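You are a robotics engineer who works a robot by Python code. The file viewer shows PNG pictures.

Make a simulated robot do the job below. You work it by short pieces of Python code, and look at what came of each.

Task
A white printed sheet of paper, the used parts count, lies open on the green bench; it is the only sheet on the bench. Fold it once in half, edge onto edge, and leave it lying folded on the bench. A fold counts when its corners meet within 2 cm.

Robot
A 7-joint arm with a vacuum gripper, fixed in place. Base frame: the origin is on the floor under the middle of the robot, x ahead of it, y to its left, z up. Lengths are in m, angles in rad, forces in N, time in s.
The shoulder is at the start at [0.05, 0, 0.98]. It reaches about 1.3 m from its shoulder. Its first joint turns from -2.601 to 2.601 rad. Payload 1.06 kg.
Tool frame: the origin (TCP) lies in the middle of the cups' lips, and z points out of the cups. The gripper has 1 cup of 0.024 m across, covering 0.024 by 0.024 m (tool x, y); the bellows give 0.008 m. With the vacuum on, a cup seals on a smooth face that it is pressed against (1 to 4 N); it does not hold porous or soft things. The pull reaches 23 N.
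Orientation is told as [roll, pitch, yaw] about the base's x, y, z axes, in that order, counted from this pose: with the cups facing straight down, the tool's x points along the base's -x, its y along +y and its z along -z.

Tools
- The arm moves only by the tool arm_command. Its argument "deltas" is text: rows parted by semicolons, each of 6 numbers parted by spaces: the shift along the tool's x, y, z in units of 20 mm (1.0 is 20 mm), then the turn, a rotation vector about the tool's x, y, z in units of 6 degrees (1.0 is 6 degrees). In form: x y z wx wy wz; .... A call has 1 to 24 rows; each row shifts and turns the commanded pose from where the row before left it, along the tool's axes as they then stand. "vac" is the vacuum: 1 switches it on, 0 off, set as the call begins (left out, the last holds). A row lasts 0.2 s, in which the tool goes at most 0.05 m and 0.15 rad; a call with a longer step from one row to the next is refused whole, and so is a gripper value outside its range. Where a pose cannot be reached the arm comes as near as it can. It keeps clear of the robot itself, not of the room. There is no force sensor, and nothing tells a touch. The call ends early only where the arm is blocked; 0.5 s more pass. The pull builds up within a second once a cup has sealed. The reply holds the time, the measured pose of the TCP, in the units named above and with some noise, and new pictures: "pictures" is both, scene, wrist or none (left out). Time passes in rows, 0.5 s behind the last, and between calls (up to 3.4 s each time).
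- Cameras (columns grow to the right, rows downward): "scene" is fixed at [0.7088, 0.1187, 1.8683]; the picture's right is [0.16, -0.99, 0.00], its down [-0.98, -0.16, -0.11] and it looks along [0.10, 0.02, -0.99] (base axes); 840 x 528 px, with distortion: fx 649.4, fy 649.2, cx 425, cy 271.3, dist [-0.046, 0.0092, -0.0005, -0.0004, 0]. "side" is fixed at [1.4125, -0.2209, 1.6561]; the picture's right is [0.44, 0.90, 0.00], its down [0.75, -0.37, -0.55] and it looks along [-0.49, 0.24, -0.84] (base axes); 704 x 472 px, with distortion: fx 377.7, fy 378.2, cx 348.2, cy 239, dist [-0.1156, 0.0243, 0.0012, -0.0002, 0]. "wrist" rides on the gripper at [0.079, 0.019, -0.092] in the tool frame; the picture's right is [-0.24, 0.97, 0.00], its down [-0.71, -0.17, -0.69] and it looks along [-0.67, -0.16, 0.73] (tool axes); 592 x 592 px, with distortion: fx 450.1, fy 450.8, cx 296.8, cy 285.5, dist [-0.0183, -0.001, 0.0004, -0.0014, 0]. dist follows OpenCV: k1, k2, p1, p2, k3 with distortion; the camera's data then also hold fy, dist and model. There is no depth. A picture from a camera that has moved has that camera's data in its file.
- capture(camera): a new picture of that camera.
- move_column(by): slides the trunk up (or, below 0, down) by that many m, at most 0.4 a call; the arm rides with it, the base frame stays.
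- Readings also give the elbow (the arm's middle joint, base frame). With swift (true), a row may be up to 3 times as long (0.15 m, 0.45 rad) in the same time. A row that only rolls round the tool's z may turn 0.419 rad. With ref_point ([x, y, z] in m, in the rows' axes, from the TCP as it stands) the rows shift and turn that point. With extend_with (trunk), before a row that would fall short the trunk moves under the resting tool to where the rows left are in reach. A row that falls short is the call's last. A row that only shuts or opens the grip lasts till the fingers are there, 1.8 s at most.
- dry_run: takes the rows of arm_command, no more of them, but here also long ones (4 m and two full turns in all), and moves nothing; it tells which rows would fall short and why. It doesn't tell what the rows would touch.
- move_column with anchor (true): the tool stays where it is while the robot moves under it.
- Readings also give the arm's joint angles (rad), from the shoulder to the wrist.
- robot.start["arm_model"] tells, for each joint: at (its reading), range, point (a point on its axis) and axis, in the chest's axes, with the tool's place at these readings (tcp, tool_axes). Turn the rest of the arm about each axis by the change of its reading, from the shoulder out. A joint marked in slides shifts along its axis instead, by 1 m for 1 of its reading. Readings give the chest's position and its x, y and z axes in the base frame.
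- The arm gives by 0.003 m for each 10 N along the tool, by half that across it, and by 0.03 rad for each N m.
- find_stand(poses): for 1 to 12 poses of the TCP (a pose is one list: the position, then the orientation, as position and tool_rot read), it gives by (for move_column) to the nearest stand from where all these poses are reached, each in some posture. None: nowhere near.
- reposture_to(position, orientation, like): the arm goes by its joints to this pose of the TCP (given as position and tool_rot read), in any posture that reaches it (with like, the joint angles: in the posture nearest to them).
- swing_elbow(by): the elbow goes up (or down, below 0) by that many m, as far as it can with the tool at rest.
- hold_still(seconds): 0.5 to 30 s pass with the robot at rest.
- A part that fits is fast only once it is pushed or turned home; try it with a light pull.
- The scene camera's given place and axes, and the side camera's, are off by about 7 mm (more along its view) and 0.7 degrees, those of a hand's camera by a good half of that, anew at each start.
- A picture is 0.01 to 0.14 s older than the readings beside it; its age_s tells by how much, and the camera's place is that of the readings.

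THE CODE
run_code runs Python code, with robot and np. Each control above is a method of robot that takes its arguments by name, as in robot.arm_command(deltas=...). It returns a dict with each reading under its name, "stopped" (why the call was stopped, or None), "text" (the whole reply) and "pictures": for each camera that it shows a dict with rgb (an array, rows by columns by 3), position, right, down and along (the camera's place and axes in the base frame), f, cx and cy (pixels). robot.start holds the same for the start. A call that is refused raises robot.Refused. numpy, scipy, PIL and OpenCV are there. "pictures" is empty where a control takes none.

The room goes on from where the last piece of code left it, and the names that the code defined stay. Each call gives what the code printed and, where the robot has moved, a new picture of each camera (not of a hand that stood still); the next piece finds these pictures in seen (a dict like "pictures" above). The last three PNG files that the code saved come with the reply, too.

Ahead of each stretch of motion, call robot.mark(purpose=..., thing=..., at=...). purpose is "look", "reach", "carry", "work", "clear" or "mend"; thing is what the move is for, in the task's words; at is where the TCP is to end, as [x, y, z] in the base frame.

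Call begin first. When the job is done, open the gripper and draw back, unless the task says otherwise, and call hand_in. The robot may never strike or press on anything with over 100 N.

Request:
begin()

```text
The code runs in /workdir/runs/start0.
clock: 0.0
position: [0.4821, 0.4779, 0.9682]
tool_rot: [0.0, 0.001, 0.001]
joint angles: [-0.834, 1.845, 0.099, 0.091, 0.0, -1.845, 0.834]
elbow: [0.4172, 0.4061, 1.1338]
trunk travel left (down, up): [-0.475, 0.235]
chest position: [-0.0005, 0.0007, 0.9789]
chest axes: [[1.0, -0.0002, 0.0], [0.0002, 1.0, -0.0001], [0.0, 0.0001, 1.0]]
at 0 s; pictures: scene, wrist, side
```

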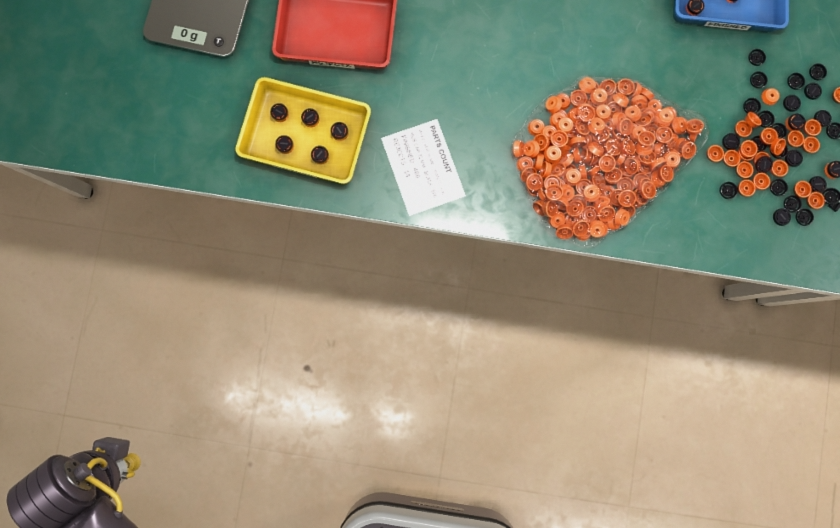

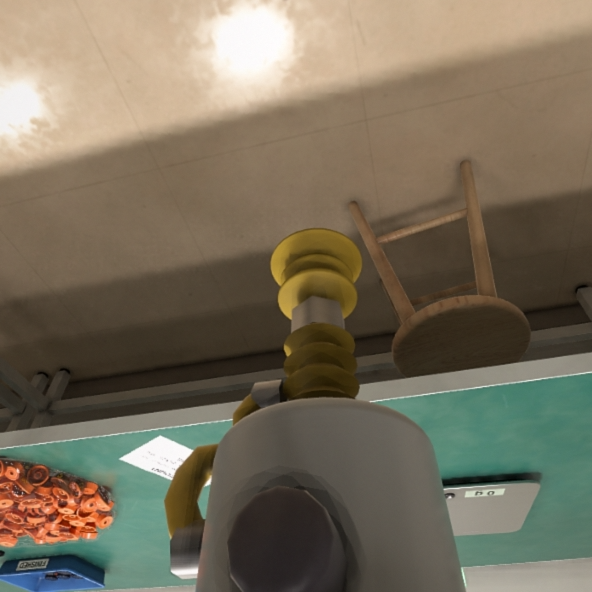

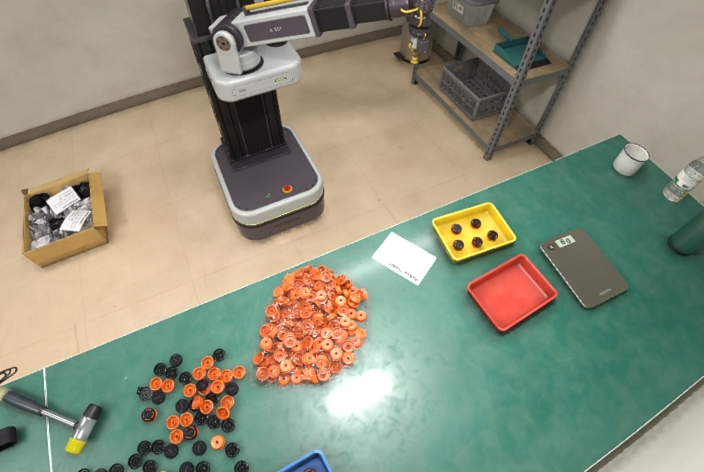

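```python
import cv2, json
from PIL import Image
S=robot.start
print(S.keys())
for k,v in S.items():
    if k not in('pictures',): print(k, v)
for k,p in S['pictures'].items():
    print(k,{a:(b if a!='rgb' else b.shape) for a,b in p.items()})
def crop(p,box,sc,name):
    im=Image.fromarray(p['rgb']).crop(box); im=im.resize((im.width*sc,im.height*sc),Image.BICUBIC); im.save(name)
crop(S['pictures']['scene'],(350,90,510,250),6,'a.png')
crop(S['pictures']['side'],(350,210,470,310),8,'b.png')
crop(S['pictures']['wrist'],(100,410,230,500),7,'c.png')
```

```text
dict_keys(['stopped', 'text', 'clock', 'position', 'tool_rot', 'joint angles', 'elbow', 'trunk travel left (down, up)', 'chest position', 'chest axes', 'pictures', 'arm_model'])
stopped None
text clock: 0.0
position: [0.4821, 0.4779, 0.9682]
tool_rot: [0.0, 0.001, 0.001]
joint angles: [-0.834, 1.845, 0.099, 0.091, 0.0, -1.845, 0.834]
elbow: [0.4172, 0.4061, 1.1338]
trunk travel left (down, up): [-0.475, 0.235]
chest position: [-0.0005, 0.0007, 0.9789]
chest axes: [[1.0, -0.0002, 0.0], [0.0002, 1.0, -0.0001], [0.0, 0.0001, 1.0]]
clock 0.0
position [0.4821, 0.4779, 0.9682]
tool_rot [0.0, 0.001, 0.001]
joint angles [-0.834, 1.845, 0.099, 0.091, 0.0, -1.845, 0.834]
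elbow [0.4172, 0.4061, 1.1338]
trunk travel left (down, up) [-0.475, 0.235]
chest position [-0.0005, 0.0007, 0.9789]
chest axes [[1.0, -0.0002, 0.0], [0.0002, 1.0, -0.0001], [0.0, 0.0001, 1.0]]
arm_model {'at': [-0.83497, 1.84481, 0.09879, 0.09006, 0.0, -1.84481, 0.83514], 'range': [[-2.56563, 2.56563], [0.66323, 2.40855], [0.0, 0.31416], [0.0, 0.31416], [-2.86234, 2.86234], [-2.00713, 2.00713], [-3.00197, 3.00197]], 'point': [[0.05, -0.0001, -0.1299], [0.05, -0.0001, 0.0001], [0.3464, 0.3272, 0.1243], [0.4175, 0.4057, 0.1541], [0.4175, 0.4057, 0.1541], [0.4822, 0.4771, 0.1811], [0.4822, 0.4771, 0.1161]], 'axis': [[0.0, 0.0001, -1.0], [0.7412, -0.6713, -0.0001], [0.6462, 0.7135, 0.2707], [0.6462, 0.7135, 0.2707], [0.6462, 0.7135, 0.2707], [0.7412, -0.6713, -0.0001], [0.0, 0.0002, -1.0]], 'slides': [False, False, True, True, False, False, False], 'tcp': [0.4822, 0.4771, -0.0119], 'tool_axes': [[-1.0, 0.0002, 0.0], [0.0002, 1.0, 0.0002], [0.0, 0.0002, -1.0]]}
scene {'position': array([0.7088, 0.1187, 1.8683]), 'right': array([ 0.1601, -0.9871,  0.    ]), 'down': array([-0.9815, -0.1592, -0.1062]), 'along': array([ 0.1049,  0.017 , -0.9943]), 'f': 649.4, 'cx': 425.0, 'cy': 271.3, 'fy': 649.2, 'dist': array([-0.046 ,  0.0092, -0.0005, -0.0004,  0.    ]), 'model': 'radial', 'age_s': 0.036, 'rgb': (528, 840, 3)}
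wrist {'position': array([0.4034, 0.4954, 1.0583]), 'right': array([ 2.360e-01,  9.718e-01, -4.000e-04]), 'down': array([ 0.7084, -0.1717,  0.6846]), 'along': array([ 0.6652, -0.1617, -0.7289]), 'f': 450.1, 'cx': 296.8, 'cy': 285.5, 'fy': 450.8, 'dist': array([-0.0183, -0.001 ,  0.0004, -0.0014,  0.    ]), 'model': 'radial', 'age_s': 0.025, 'rgb': (592, 592, 3)}
side {'position': array([ 1.4125, -0.2209,  1.6561]), 'right': array([0.4374, 0.8993, 0.    ]), 'down': array([ 0.7523, -0.3659, -0.5478]), 'along': array([-0.4926,  0.2396, -0.8366]), 'f': 377.7, 'cx': 348.2, 'cy': 239.0, 'fy': 378.2, 'dist': array([-0.1156,  0.0243,  0.0012, -0.0002,  0.    ]), 'model': 'radial', 'age_s': 0.028, 'rgb': (472, 704, 3)}
at 0 s; pictures: a.png, b.png, c.png
```

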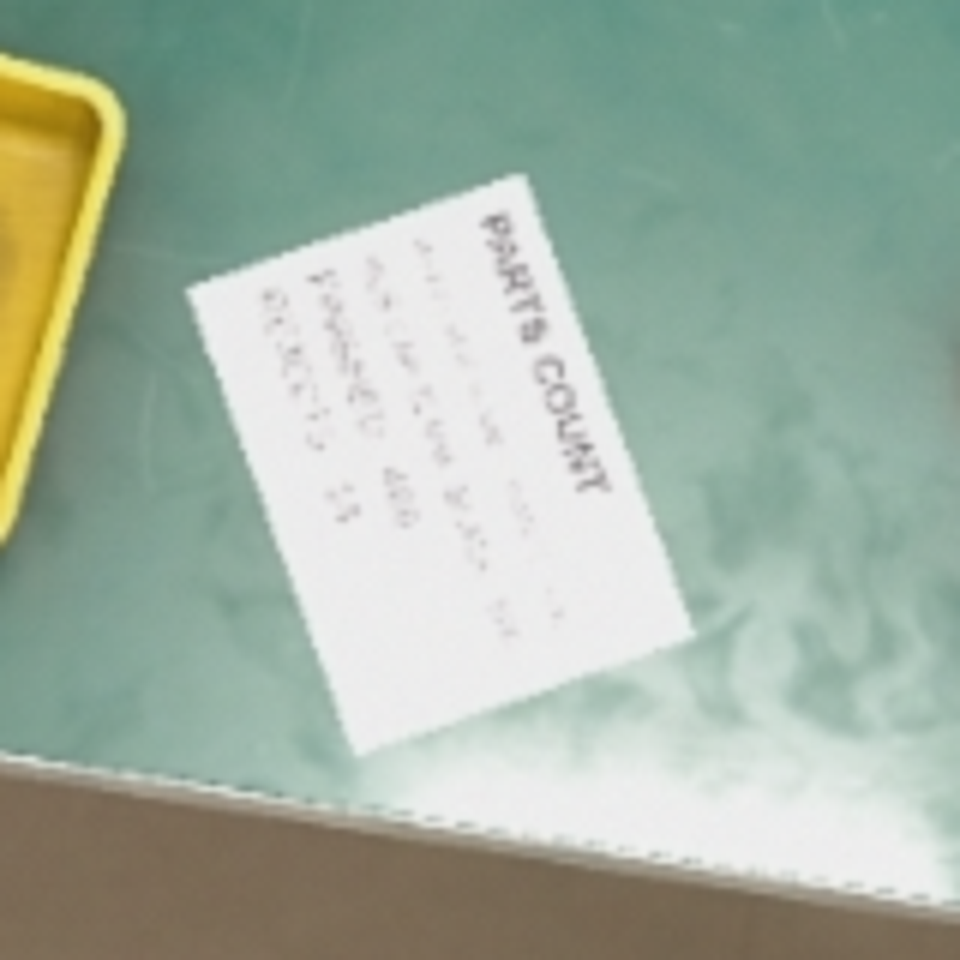

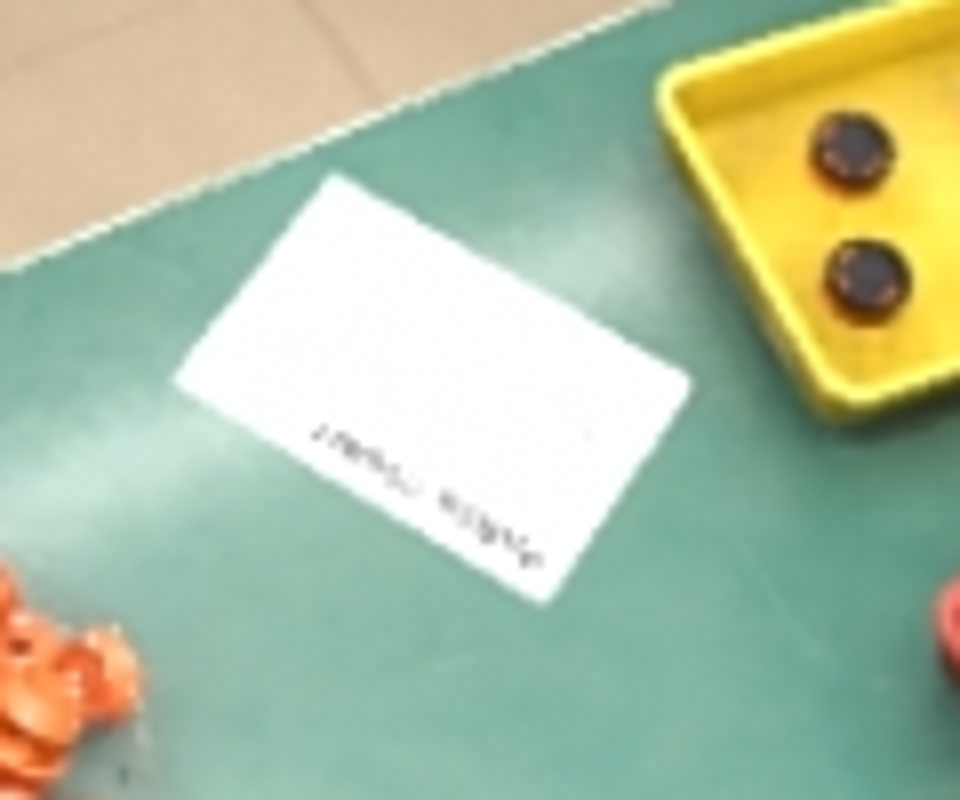

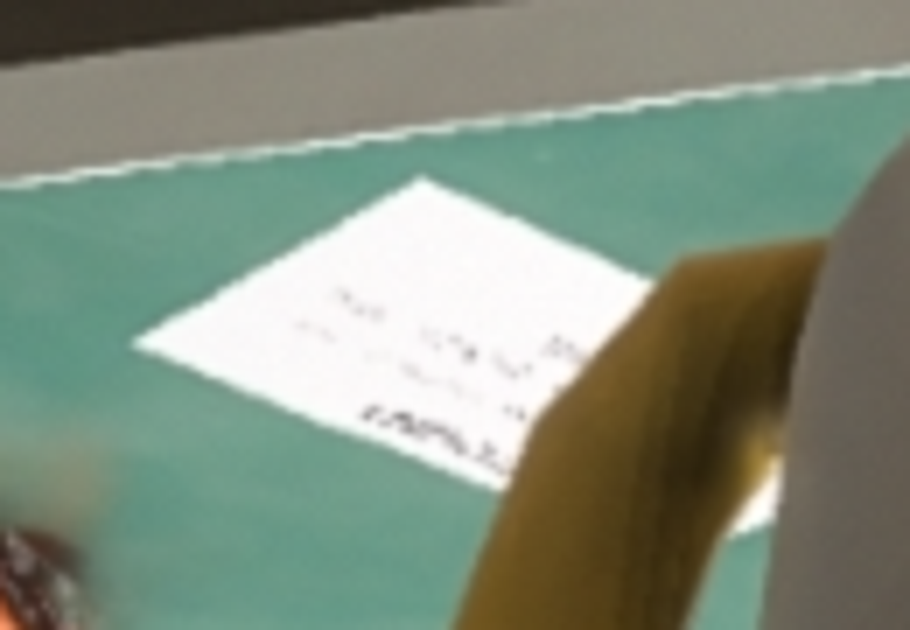

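```python
def K(p): return np.array([[p['f'],0,p['cx']],[0,p.get('fy',p['f']),p['cy']],[0,0,1]])
def Rc(p): return np.array([p['right'],p['down'],p['along']]).T
def ray(p,uv):
    n=cv2.undistortPoints(np.array([[uv]],float),K(p),np.array(p['dist'],float))[0,0]
    d=Rc(p)@np.array([n[0],n[1],1]); return np.array(p['position']),d/np.linalg.norm(d)
def onz(p,uv,z):
    o,d=ray(p,uv); return o+d*(z-o[2])/d[2]
def proj(p,X):
    X=np.atleast_2d(X); Xc=(X-p['position'])@Rc(p)
    return cv2.projectPoints(Xc.astype(float),np.zeros(3),np.zeros(3),K(p),np.array(p['dist'],float))[0][:,0]
def tri(rs):
    A=np.zeros((3,3));b=np.zeros(3)
    for o,d in rs:
        M=np.eye(3)-np.outer(d,d);A+=M;b+=M@o
    X=np.linalg.solve(A,b)
    return X,[np.linalg.norm(np.cross(X-o,d)) for o,d in rs]
P=S['pictures']
def un(uv,box,sc): return (box[0]+uv[0]/sc-0.5, box[1]+uv[1]/sc-0.5)
sc_=[un(u,(350,90),6) for u in [(186,291),(525,172),(696,635),(358,757)]]
sd_=[un(u,(350,210),8) for u in [(696,381),(545,607),(171,381),(334,171)]]
wr_=[None,None,un((130,344),(100,410),7),un((422,175),(100,410),7)]
np.set_printoptions(precision=4,suppress=True)
Xs=[]
for i in range(4):
    rs=[ray(P['scene'],sc_[i]),ray(P['side'],sd_[i])]
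    X,e=tri(rs);Xs.append(X);print(X,e)
    if wr_[i]: print('  w',tri(rs+[ray(P['wrist'],wr_[i])]))
Xs=np.array(Xs); print([np.linalg.norm(Xs[i]-Xs[(i+1)%4]) for i in range(4)])
for z in (0.70,0.72,0.74,0.76):
    for nm,pts in(('scene',sc_),('side',sd_)):
        Y=np.array([onz(P[nm],u,z) for u in pts]);print(z,nm,Y.mean(0),np.array([np.linalg.norm(Y[i]-Y[(i+1)%4]) for i in range(4)]))
```

```text
[1.0442 0.2452 0.7481] [np.float64(0.01004029344286101), np.float64(0.01004029344286114)]
[1.0962 0.1514 0.7482] [np.float64(0.010584266100902334), np.float64(0.010584266100902153)]
[0.9654 0.0791 0.7508] [np.float64(0.011165817766637243), np.float64(0.011165817766637278)]
  w (array([0.9662, 0.081 , 0.748 ]), [np.float64(0.009406065181939673), np.float64(0.01302545664217973), np.float64(0.0037028304023610167)])
[0.9138 0.1718 0.7531] [np.float64(0.009884199158451812), np.float64(0.009884199158451774)]
  w (array([0.9139, 0.1741, 0.7488]), [np.float64(0.008472594507318033), np.float64(0.011580858994066301), np.float64(0.0033520494183074128)])
[np.float64(0.1072201207096988), np.float64(0.1494101823163372), np.float64(0.10613711472328008), np.float64(0.14977149984594088)]
0.7 scene [1.0233 0.1734 0.7   ] [0.1115 0.1554 0.1099 0.1558]
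0.7 side [0.9781 0.1725 0.7   ] [0.1128 0.1585 0.1142 0.1589]
0.72 scene [1.0179 0.1725 0.72  ] [0.1096 0.1527 0.108  0.1531]
0.72 side [0.9872 0.1643 0.72  ] [0.1104 0.1552 0.1118 0.1556]
0.74 scene [1.0126 0.1716 0.74  ] [0.1077 0.1501 0.1062 0.1505]
0.74 side [0.9963 0.1561 0.74  ] [0.1081 0.1519 0.1094 0.1523]
0.76 scene [1.0072 0.1706 0.76  ] [0.1058 0.1474 0.1043 0.1478]
0.76 side [1.0054 0.1478 0.76  ] [0.1057 0.1486 0.107  0.1489]
at 0 s; pictures: none, as the robot has not moved
```

```python
z=0.75
for nm,pts in (('scene',[(0,161),(350,215),(510,241),(838,294)]),('side',[(350,243),(433,210),(200,304),(620,135)])):
    print(nm,'edge',[onz(P[nm],u,z)[:2] for u in pts])
print('yellow',[onz(P['scene'],u,0.78)[:2] for u in [(260,77),(371,105),(349,184),(235,152)]])
print('red',[onz(P['scene'],u,0.78)[:2] for u in [(272,58),(390,70),(397,0)]])
print('bag',[onz(P['scene'],u,0.76)[:2] for u in [(512,150),(525,195),(550,95),(585,76),(560,238)]])
crop(P['scene'],(0,400,180,528),5,'a.png')
crop(P['side'],(300,0,480,110),6,'b.png')
im=P['scene']['rgb'][110:225,370:480].astype(float).mean(2)
im=np.clip((im-215)/(245-215),0,1)*255
Image.fromarray(im.astype(np.uint8)).resize((880,920),Image.BICUBIC).save('c.png')
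print(proj(P['wrist'],np.array(S['position'])))
```

```text
scene edge [array([0.9012, 0.9241]), array([0.9036, 0.2832]), array([0.9029, 0.0001]), array([ 0.9032, -0.5853])]
side edge [array([0.8934, 0.0373]), array([0.897 , 0.3166]), array([ 0.8918, -0.4004]), array([0.9055, 1.1807])]
yellow [array([1.1154, 0.4776]), array([1.0956, 0.2765]), array([0.9512, 0.2898]), array([0.9757, 0.4945])]
red [array([1.1531, 0.4633]), array([1.1637, 0.2545]), array([1.2946, 0.2641])]
bag [array([1.0616, 0.0212]), array([ 0.9855, -0.0129]), array([ 1.1723, -0.0312]), array([ 1.2177, -0.0883]), array([ 0.9203, -0.0836])]
[[302.7682 274.5843]]
at 0 s; pictures: a.png, b.png, c.png
```

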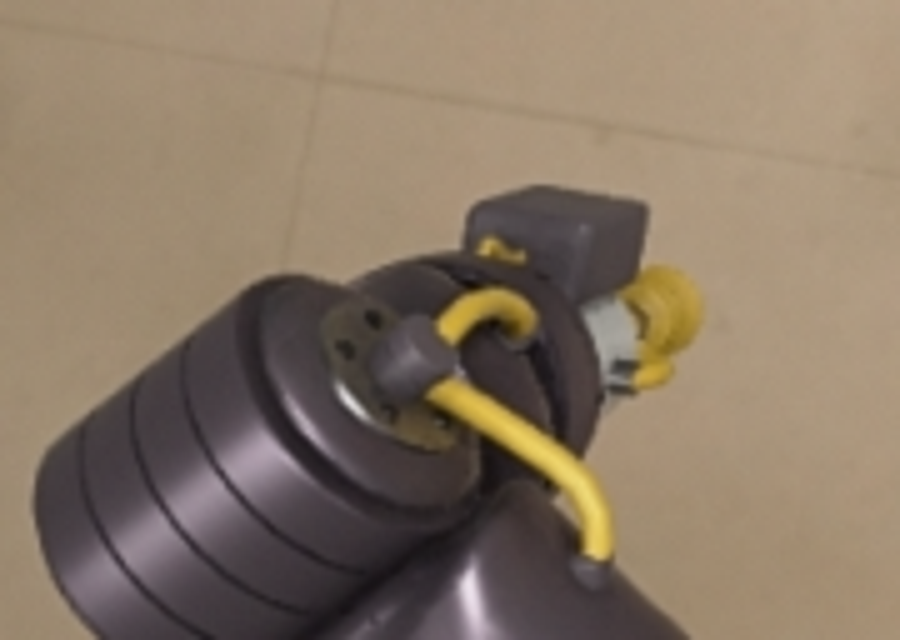

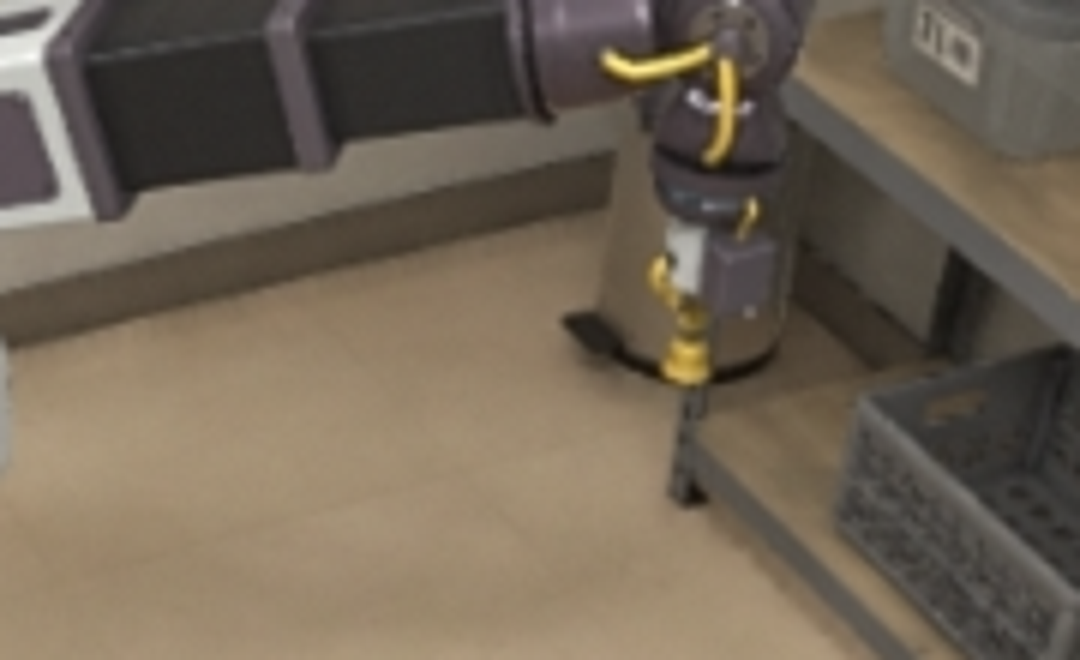

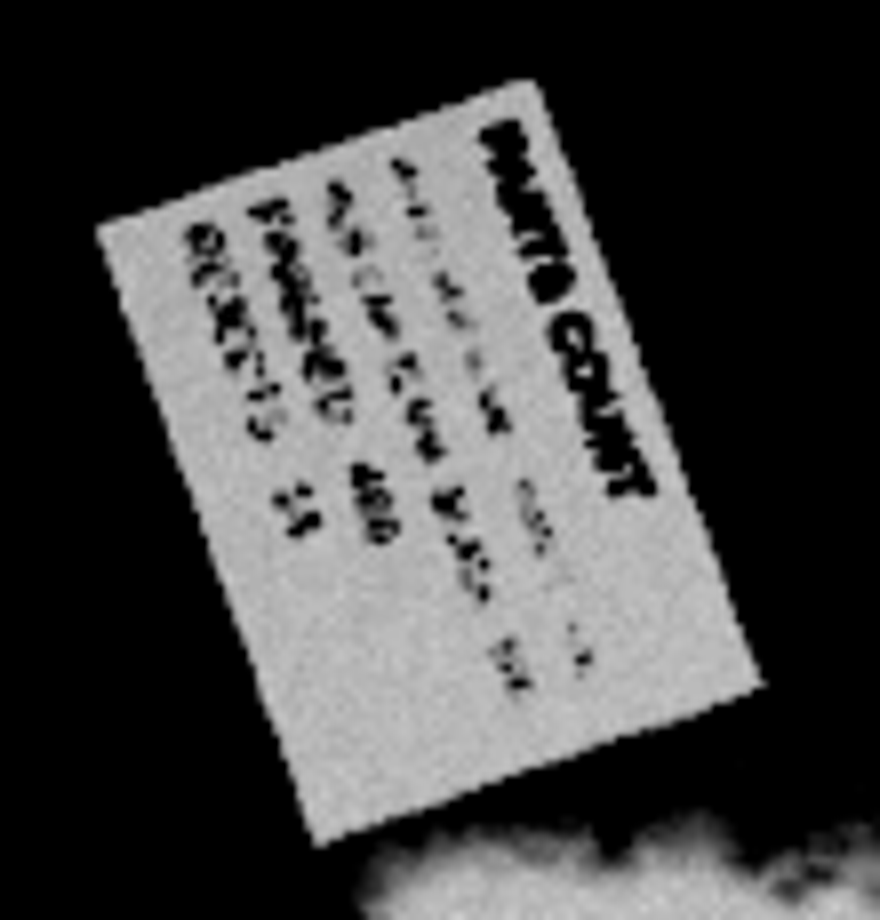

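```python
from scipy.spatial.transform import Rotation as Rot, Slerp
R0=np.diag([-1.,1,-1])
def R_of(rpy): return Rot.from_euler('xyz',rpy).as_matrix()@R0
def rpy_of(R): return Rot.from_matrix(R@R0.T).as_euler('xyz')
cmd={'p':np.array([0.4822,0.4775,0.9675]),'R':R_of([0,0,0])}
def rows_for(poses,start=None):
    p,R=(cmd['p'],cmd['R']) if start is None else start
    out=[]
    for q,Q in poses:
        d=R.T@(q-p); w=Rot.from_matrix(R.T@Q).as_rotvec()
        assert np.linalg.norm(d)<0.0499 and np.linalg.norm(w)<0.1499,(d,w)
        out.append(' '.join('%.4f'%v for v in np.r_[d/0.02,w/np.radians(6)])); p,R=q,Q
    return '; '.join(out)
last=S
def go(poses,vac=None,pictures='both'):
    global last
    kw={} if vac is None else {'vac':vac}
    r=robot.arm_command(deltas=rows_for(poses),pictures=pictures,**kw)
    cmd['p'],cmd['R']=np.array(poses[-1][0]),poses[-1][1]
    last=r
    print(r['text']); print('cmd',cmd['p'],rpy_of(cmd['R']),'err',np.array(r['position'])-cmd['p'],'stopped',r['stopped'])
    return r
def ease(n,a=0.25):
    t=(np.arange(n)+0.5)/n; v=np.minimum(1,np.minimum(t,1-t)/a); return np.cumsum(v)/v.sum()
def line(p1,R1,n,start=None,a=0.25):
    p0,Ra=(cmd['p'],cmd['R']) if start is None else start
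    w=Rot.from_matrix(Ra.T@R1).as_rotvec()
    return [(p0+(np.array(p1)-p0)*s,Ra@Rot.from_rotvec(w*s).as_matrix()) for s in ease(n,a)]
ctr=Xs.mean(0); ctr[2]=0.75
e=(Xs[0]-Xs[3]+Xs[1]-Xs[2]); e[2]=0; e/=np.linalg.norm(e); az=np.arctan2(e[1],e[0]); print(ctr,e,np.degrees(az))
Rg=R_of([0,0,az-np.pi/2]); print(Rg)
pre=ctr+e*0.032+np.array([0,0,0.07])
p0=cmd['p']; c1=np.array([pre[0]-0.04,pre[1]+0.02,0.95])
tt=np.linspace(0,1,400)[:,None]; cur=(1-tt)**2*p0+2*tt*(1-tt)*c1+tt**2*pre
sl=np.r_[0,np.cumsum(np.linalg.norm(np.diff(cur,axis=0),axis=1))]
ss=ease(19); path=[(np.array([np.interp(s*sl[-1],sl,cur[:,k]) for k in range(3)]),R_of([0,0,(az-np.pi/2)*s])) for s in ss]
print(robot.dry_run(deltas=rows_for(path))['text'])
```

```text
[1.0049 0.1619 0.75  ] [0.8734 0.487  0.    ] 29.144819297884045
[[-0.487   0.8734  0.    ]
 [ 0.8734  0.487   0.    ]
 [ 0.      0.     -1.    ]]
every row is in reach
at 0 s; pictures: scene, wrist, side
```

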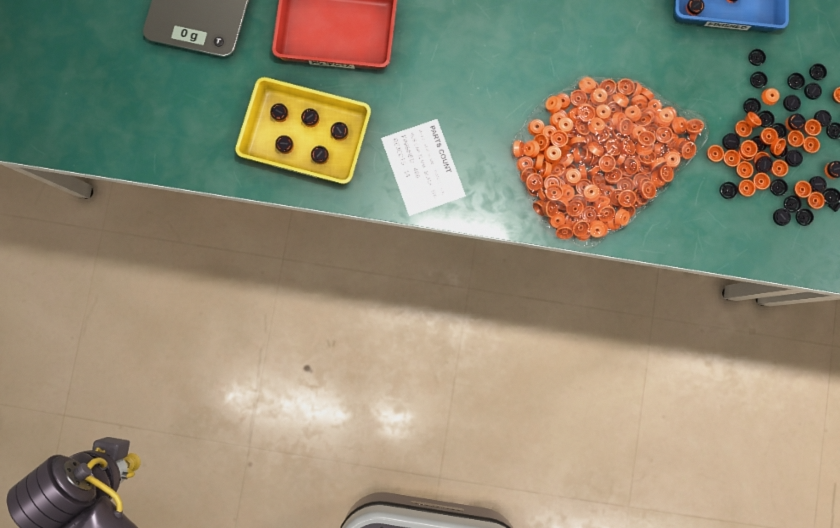

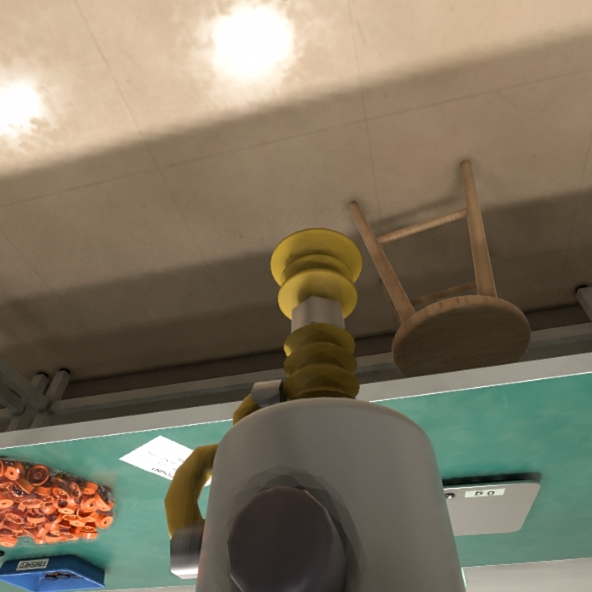

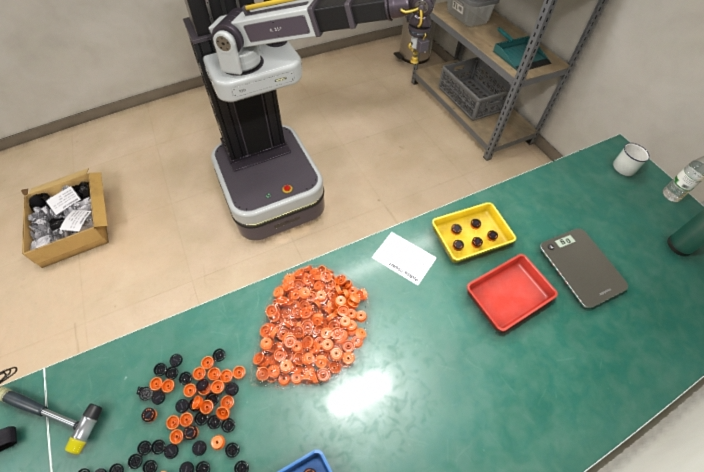

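```python
robot.mark(purpose="reach",thing="sheet of paper",at=[float(v) for v in pre])
r1=go(path)
```

```text
clock: 4.2
position: [1.0321, 0.1758, 0.8209]
tool_rot: [-0.004, 0.001, -1.061]
joint angles: [-0.176, 1.606, 0.264, 0.255, 0.002, -1.607, 1.237]
elbow: [0.9324, 0.1575, 1.0121]
joints allow a turn about the tool's z of: [1.745, -4.189]
trunk travel left (down, up): [-0.475, 0.235]
chest position: [-0.0005, 0.0006, 0.9789]
chest axes: [[1.0, 0.0, 0.0], [0.0, 1.0, -0.0001], [0.0, 0.0001, 1.0]]
cmd [1.0328 0.1774 0.82  ] [ 0.      0.     -1.0621] err [-0.0007 -0.0016  0.0009] stopped None
at 4 s; pictures: scene, wrist, side
```

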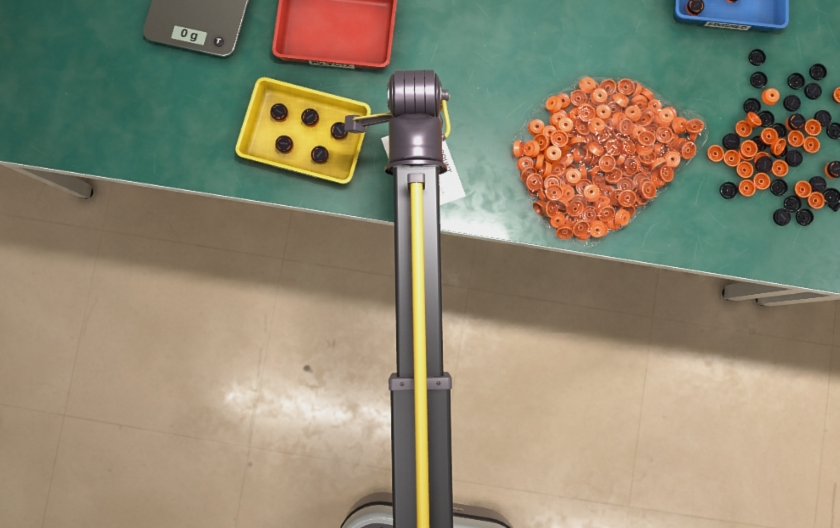

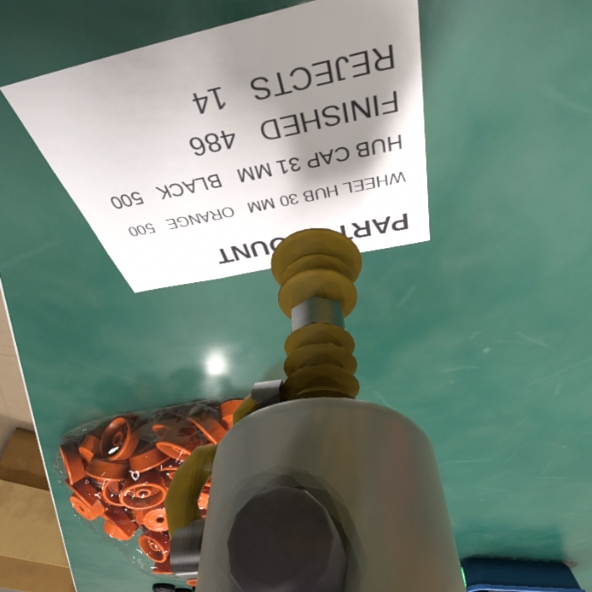

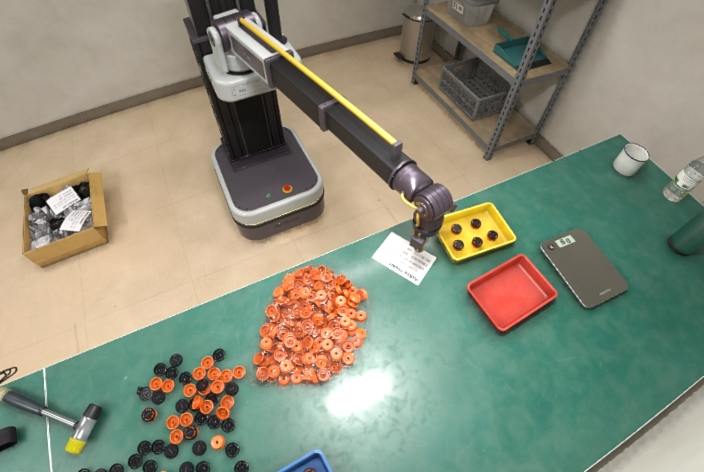

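```python
from scipy.optimize import least_squares
from scipy.ndimage import map_coordinates
W=r1['pictures']['wrist']; W1=W
def edge_pts(p,a,b,n=40,hw=5,ch=0):
    im=p['rgb'][...,ch].astype(float); a=np.array(a,float);b=np.array(b,float)
    t=(b-a)/np.linalg.norm(b-a); nn=np.array([-t[1],t[0]]); out=[]
    s=np.arange(-hw,hw+.01,.25)
    for f in np.linspace(.05,.95,n):
        c=a+(b-a)*f; q=c+s[:,None]*nn
        v=map_coordinates(im,[q[:,1],q[:,0]],order=1,mode='nearest'); g=np.abs(np.gradient(v)); k=g.argmax()
        m=slice(max(k-5,0),k+6); out.append(c+nn*(g[m]*s[m]).sum()/g[m].sum())
    return np.array(out)
E={'B':edge_pts(W,(3,92),(135,292)),'R1':edge_pts(W,(135,292),(215,278)),'R2':edge_pts(W,(365,251),(430,240)),'A':edge_pts(W,(430,240),(418,2)),'L':edge_pts(W,(3,87),(305,2))}
def fit_rect(W,E,z):
    Y={k:np.array([onz(W,u,z)[:2] for u in v]) for k,v in E.items()}
    def res(x):
        c=x[:2];ee=np.array([np.cos(x[2]),np.sin(x[2])]);nn=np.array([-ee[1],ee[0]]);o=[]
        for k,y in Y.items():
            d=y-c
            o.append({'A':d@ee-x[3]/2,'B':d@ee+x[3]/2,'L':d@nn-x[4]/2,'R':d@nn+x[4]/2}[k[0]])
        return np.concatenate(o)
    s=least_squares(res,[1.0,.16,.5,.148,.105]);return s.x,np.std(s.fun)
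for z in(0.745,0.75,0.755):print(z,fit_rect(W,E,z))
crop(S['pictures']['wrist'],(255,215,375,335),8,'a.png')
th=np.linspace(0,2*np.pi,60); Rm=R_of(r1['tool_rot'])
ring=np.array(r1['position'])+0.012*(np.cos(th)[:,None]*Rm[:,0]+np.sin(th)[:,None]*Rm[:,1])
uv=proj(W,ring);print(uv.min(0),uv.max(0))
print(Rm.T@(W['position']-r1['position']),Rm.T@Rc(W))
```

```text
0.745 (array([1.0109, 0.157 , 0.5016, 0.1508, 0.1073]), np.float64(0.00011593856537037915))
0.75 (array([1.0109, 0.1598, 0.5016, 0.1463, 0.1041]), np.float64(0.0001124962089163893))
0.755 (array([1.0108, 0.1627, 0.5016, 0.1419, 0.1009]), np.float64(0.00010905385246240382))
[259.4432 234.9422] [347.4842 301.433 ]
[ 0.0793  0.017  -0.0925] [[-0.2356 -0.7085 -0.6653]
 [ 0.9719 -0.1743 -0.1585]
 [-0.0037 -0.6839  0.7295]]
at 4 s; pictures: a.png
```

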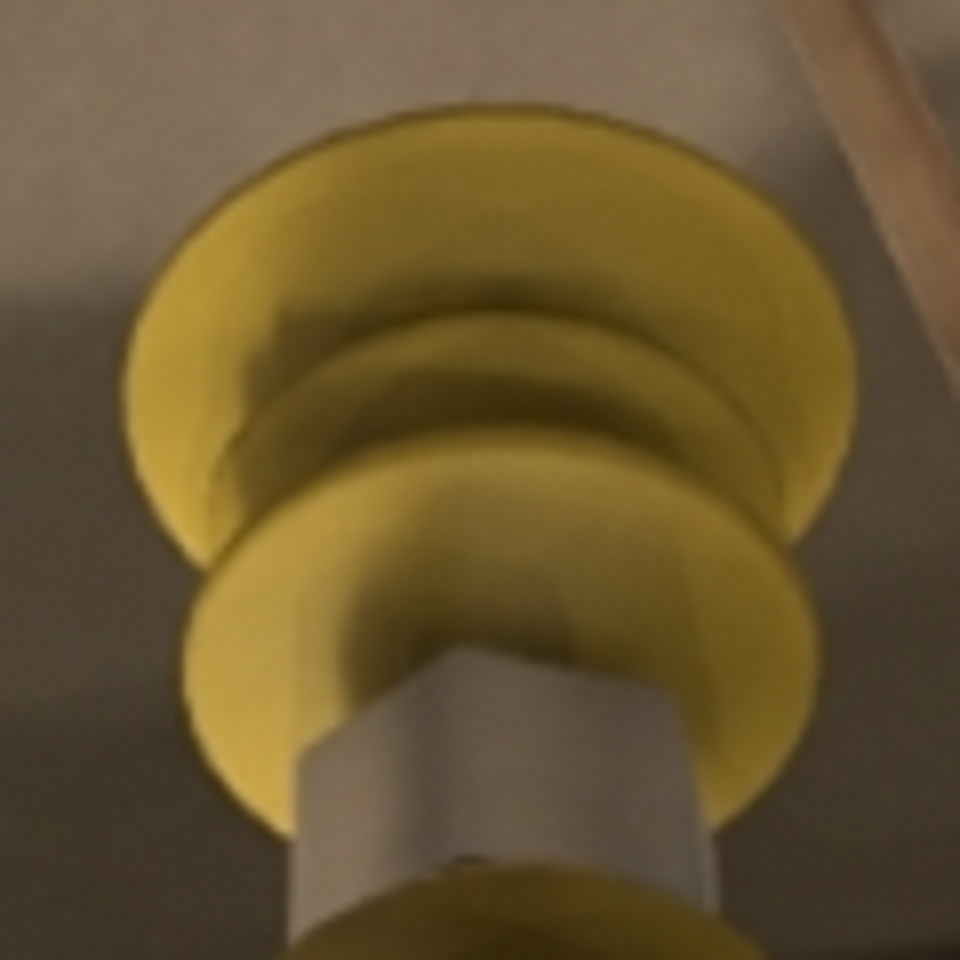

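```python
W0=S['pictures']['wrist']
lip=[]
im=W0['rgb'].astype(float); yel=im[...,0]-im[...,2]
for a in np.radians(np.arange(-20,201,6)):
    d=np.array([46*np.cos(a),-35*np.sin(a)]); s=np.linspace(.88,1.12,60); q=np.array([315.7,262.5])+s[:,None]*d
    v=map_coordinates(im[...,2],[q[:,1],q[:,0]],order=1); g=np.gradient(v); k=g.argmax(); lip.append(q[k])
lip=np.array(lip)
camR=Rm.T@Rc(W); camp=np.array([0.079,0.019,-0.092])
def wcam(p,R,dp,base=W):
    c=dict(base); RR=R@camR; c['position']=np.array(p)+R@(camp+dp); c['right'],c['down'],c['along']=RR.T; return c
def lipres(dp,rad=0.012):
    c=wcam(np.zeros(3),np.eye(3),dp)
    return np.array([np.linalg.norm(onz(c,u,0)[:2])-rad for u in lip])*1000
for rad in (0.012,0.0123,0.0125):
    s=least_squares(lipres,np.zeros(3),args=(rad,),loss='soft_l1',f_scale=.1);print(rad,s.x,np.std(s.fun))
    c=wcam(r1['position'],Rm,s.x)
    for z in(0.745,0.75,0.755):print('  ',z,fit_rect(c,E,z))
```

```text
0.012 [-0.0031 -0.0059  0.002 ] 0.2093116568098154
   0.745 (array([1.0091, 0.1535, 0.5016, 0.1486, 0.1057]), np.float64(0.00011421424309895251))
   0.75 (array([1.009 , 0.1564, 0.5016, 0.1441, 0.1025]), np.float64(0.00011077188664496167))
   0.755 (array([1.009 , 0.1593, 0.5016, 0.1396, 0.0993]), np.float64(0.0001073295301909725))
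0.0123 [-0.0012 -0.0056 -0.0002] 0.21456487749296518
   0.745 (array([1.0085, 0.1541, 0.5016, 0.1506, 0.1071]), np.float64(0.00011576443018367385))
   0.75 (array([1.0084, 0.1569, 0.5016, 0.1461, 0.1039]), np.float64(0.00011232207372967976))
   0.755 (array([1.0084, 0.1598, 0.5016, 0.1416, 0.1008]), np.float64(0.00010887971727569751))
0.0125 [ 0.0001 -0.0054 -0.0017] 0.2180664318147819
   0.745 (array([1.0081, 0.1544, 0.5016, 0.1519, 0.1081]), np.float64(0.0001167979515410391))
   0.75 (array([1.008 , 0.1573, 0.5016, 0.1475, 0.1049]), np.float64(0.00011335559508705274))
   0.755 (array([1.008 , 0.1602, 0.5016, 0.143 , 0.1017]), np.float64(0.00010991323863305821))
at 4 s; pictures: none, as the robot has not moved
```

```python
dpc=np.array([-0.0012,-0.0056,-0.0002])
ctr=np.array([1.0085,0.1562,0.748]); az=0.5016
e=np.array([np.cos(az),np.sin(az),0]); nl=np.array([-e[1],e[0],0]); Z=np.array([0,0,1.])
Rg=R_of([0,0,az-np.pi/2])
g=ctr+e*0.033+np.array([0.0003,0.0008,0]); g[2]=0.7445
robot.mark(purpose="reach",thing="sheet of paper",at=[float(v) for v in g])
p0=cmd['p'].copy()
path=[(np.r_[(p0+(g-p0)*sx)[:2],p0[2]+(g[2]-p0[2])*sz],Rot.from_matrix(cmd['R']).as_matrix() if False else R_of([0,0,-1.0621+(az-np.pi/2+1.0621)*sx])) for sx,sz in zip([.3,.7,.95,1,1,1,1],[.12,.36,.6,.78,.89,.96,1])]
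r2=go(path,vac=1)
crop(r2['pictures']['wrist'],(255,215,375,335),8,'a.png')
```

```text
clock: 6.0
position: [1.0368, 0.1727, 0.7494]
tool_rot: [0.001, 0.0, -1.07]
joint angles: [-0.173, 1.532, 0.265, 0.258, 0.002, -1.532, 1.243]
elbow: [0.9401, 0.1523, 0.9436]
joints allow a turn about the tool's z of: [1.745, -4.189]
trunk travel left (down, up): [-0.475, 0.235]
chest position: [-0.0007, 0.0013, 0.9789]
chest axes: [[1.0, 0.0, 0.001], [0.0, 1.0, 0.0001], [-0.001, -0.0001, 1.0]]
cmd [1.0377 0.1729 0.7445] [ 0.      0.     -1.0692] err [-0.0009 -0.0002  0.0049] stopped None
at 6 s; pictures: scene, wrist, side, a.png
```

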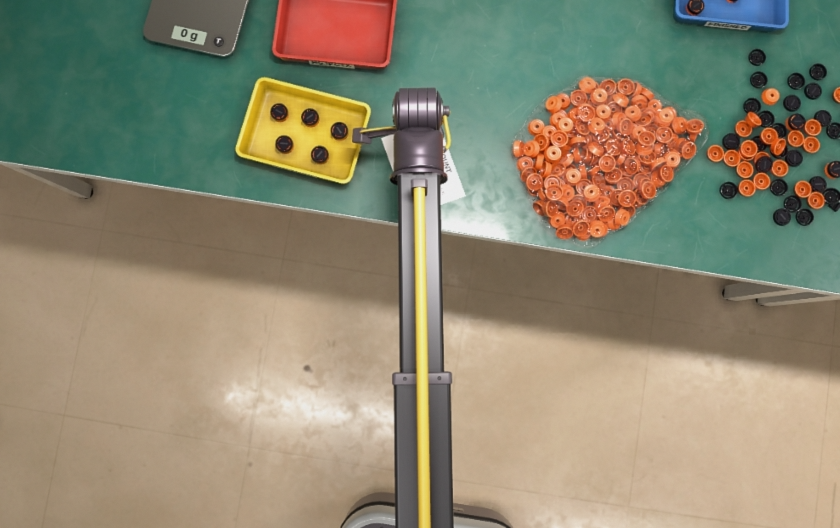

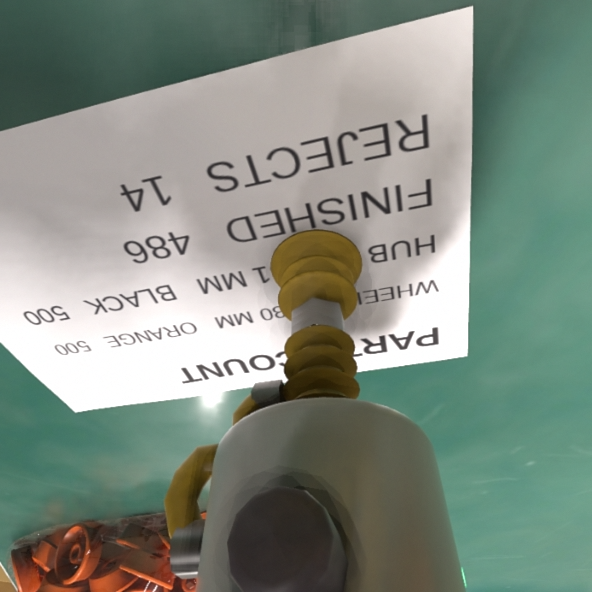

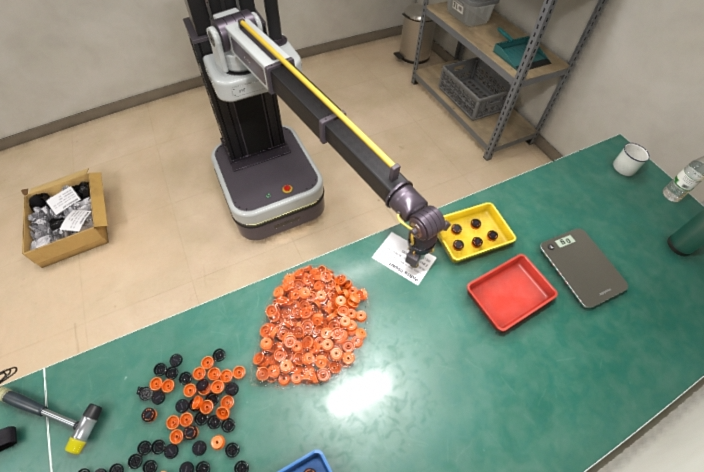

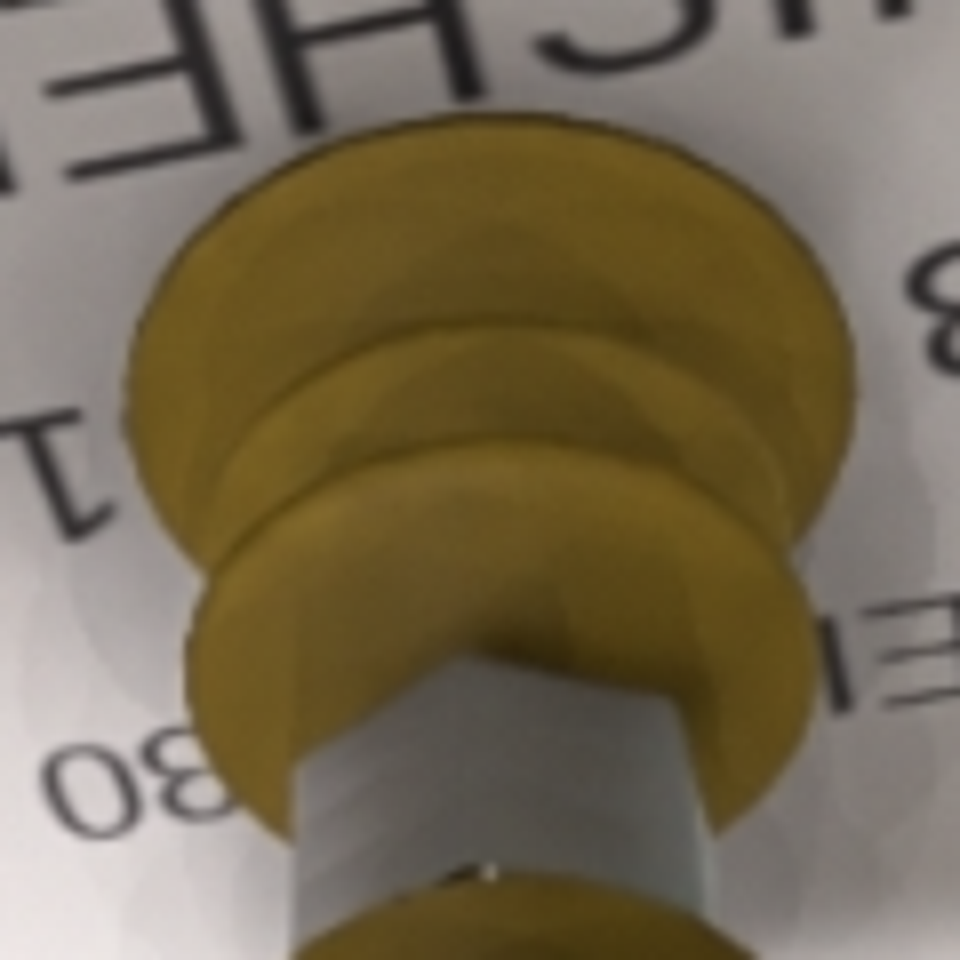

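```python
W2=r2['pictures']['wrist']
E2={'B':edge_pts(W2,(2,318),(76,412)),'R1':edge_pts(W2,(76,412),(180,397)),'R2':edge_pts(W2,(365,371),(468,356)),'A':edge_pts(W2,(468,356),(473,6)),'L':edge_pts(W2,(2,131),(473,6))}
c2=wcam(r2['position'],R_of(r2['tool_rot']),dpc)
for z in(0.748,0.7495,0.751):
    x,sd=fit_rect(c2,E2,z); d=np.array(r2['position'])[:2]-x[:2]; print(z,x,sd,d@e[:2],d@nl[:2])
def Rth(deg): return Rot.from_rotvec(-nl*np.radians(deg)).as_matrix()@Rg
print(Rth(90)[:,2],e)
q=g+Z*0.07
robot.mark(purpose="work",thing="sheet of paper",at=[float(v) for v in q])
path=[(g+Z*0.07*s,Rth(t)) for s,t in zip([.08,.2,.4,.62,.82,.95,1],[0,0,2,6,11,14,15])]
r3=go(path)
crop(r3['pictures']['side'],(350,190,470,310),8,'b.png')
```

```text
0.748 [1.0099 0.1583 0.4925 0.1423 0.1049] 0.0013835842119292604 0.030499392389329326 -0.0002928963025364932
0.7495 [1.0099 0.1597 0.4925 0.14   0.1033] 0.001361414550962295 0.029796452498580244 -0.0015346483639391024
0.751 [1.01   0.1611 0.4925 0.1377 0.1016] 0.0013392448899953336 0.029093512607962786 -0.0027764004253178157
[0.8768 0.4808 0.    ] [0.8768 0.4808 0.    ]
clock: 7.8
position: [1.0379, 0.171, 0.8146]
tool_rot: [0.261, 0.001, -1.072]
joint angles: [-0.155, 1.593, 0.241, 0.234, 0.091, -1.347, 1.218]
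elbow: [0.8966, 0.1323, 0.9997]
joints allow a turn about the tool's z of: [1.745, -4.189]
trunk travel left (down, up): [-0.475, 0.235]
chest position: [-0.0006, 0.0005, 0.9796]
chest axes: [[1.0, 0.0, 0.0001], [0.0, 1.0, -0.0001], [-0.0001, 0.0001, 1.0]]
cmd [1.0377 0.1729 0.8145] [ 0.2618  0.     -1.0692] err [ 0.0002 -0.0019  0.0001] stopped None
Traceback (most recent call last):
  File "code9", line 13, in <module>
    crop(r3['pictures']['side'],(350,190,470,310),8,'b.png')
         ~~~~~~~~~~~~~~^^^^^^^^
KeyError: 'side'
at 8 s; pictures: scene, wrist, side
```

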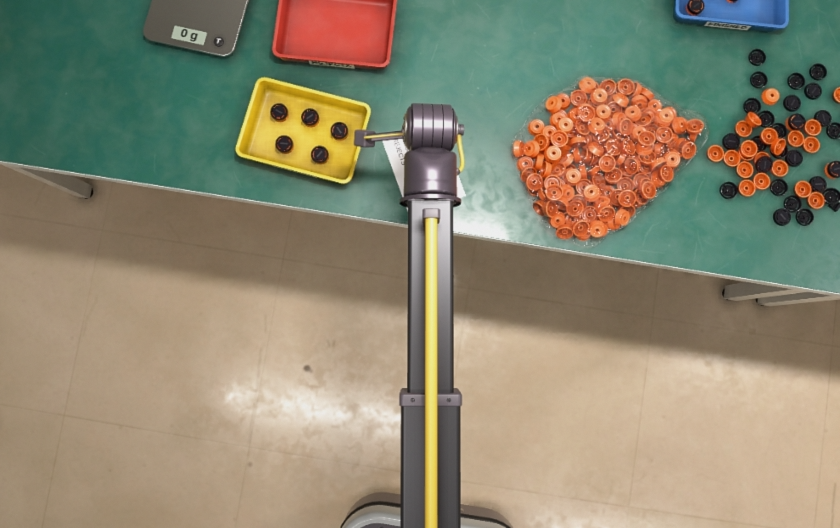

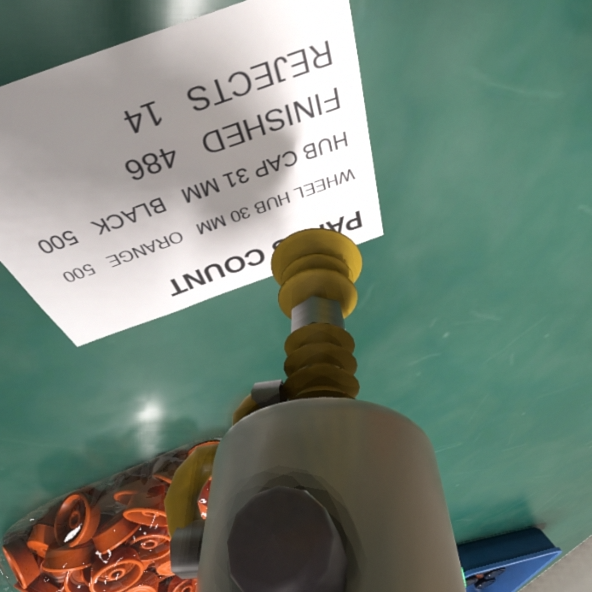

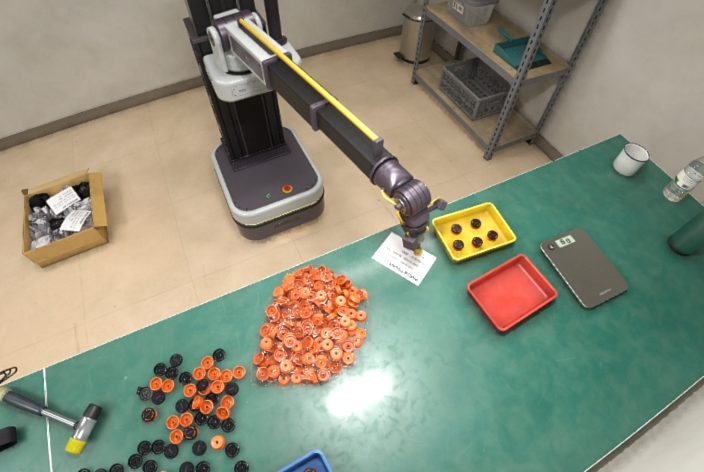

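```python
W3=seen['wrist']
im=cv2.resize(W2['rgb'],None,fx=2,fy=2,interpolation=cv2.INTER_CUBIC)
for k,v in E2.items():
    for u in v: cv2.circle(im,(int(u[0]*2+.5),int(u[1]*2+.5)),2,(255,0,0),-1)
def rect(c,a,L=0.148,Wd=0.105,z=0.7495):
    ee=np.array([np.cos(a),np.sin(a),0]);nn=np.array([-ee[1],ee[0],0]);c=np.r_[c[:2],z]
    return np.array([c+ee*L/2+nn*Wd/2,c+ee*L/2-nn*Wd/2,c-ee*L/2-nn*Wd/2,c-ee*L/2+nn*Wd/2])
def draw_poly(im,c,X,sc=2,col=(0,0,255)):
    for i in range(len(X)):
        pts=proj(c,X[i]+np.linspace(0,1,30)[:,None]*(X[(i+1)%len(X)]-X[i]))
        cv2.polylines(im,[np.round((pts+.5)*sc-.5).astype(np.int32)],False,col,1)
draw_poly(im,c2,rect(np.array([1.0084,0.1569]),0.5016,0.1461,0.1039))
Image.fromarray(im).save('a.png')
c3=wcam(r3['position'],R_of(r3['tool_rot']),dpc)
im=cv2.resize(W3['rgb'],None,fx=2,fy=2,interpolation=cv2.INTER_CUBIC)
draw_poly(im,c3,rect(np.array([1.0084,0.1569]),0.5016,0.1461,0.1039))
Image.fromarray(im).save('b.png')
```

```text
at 8 s; pictures: a.png, b.png
```

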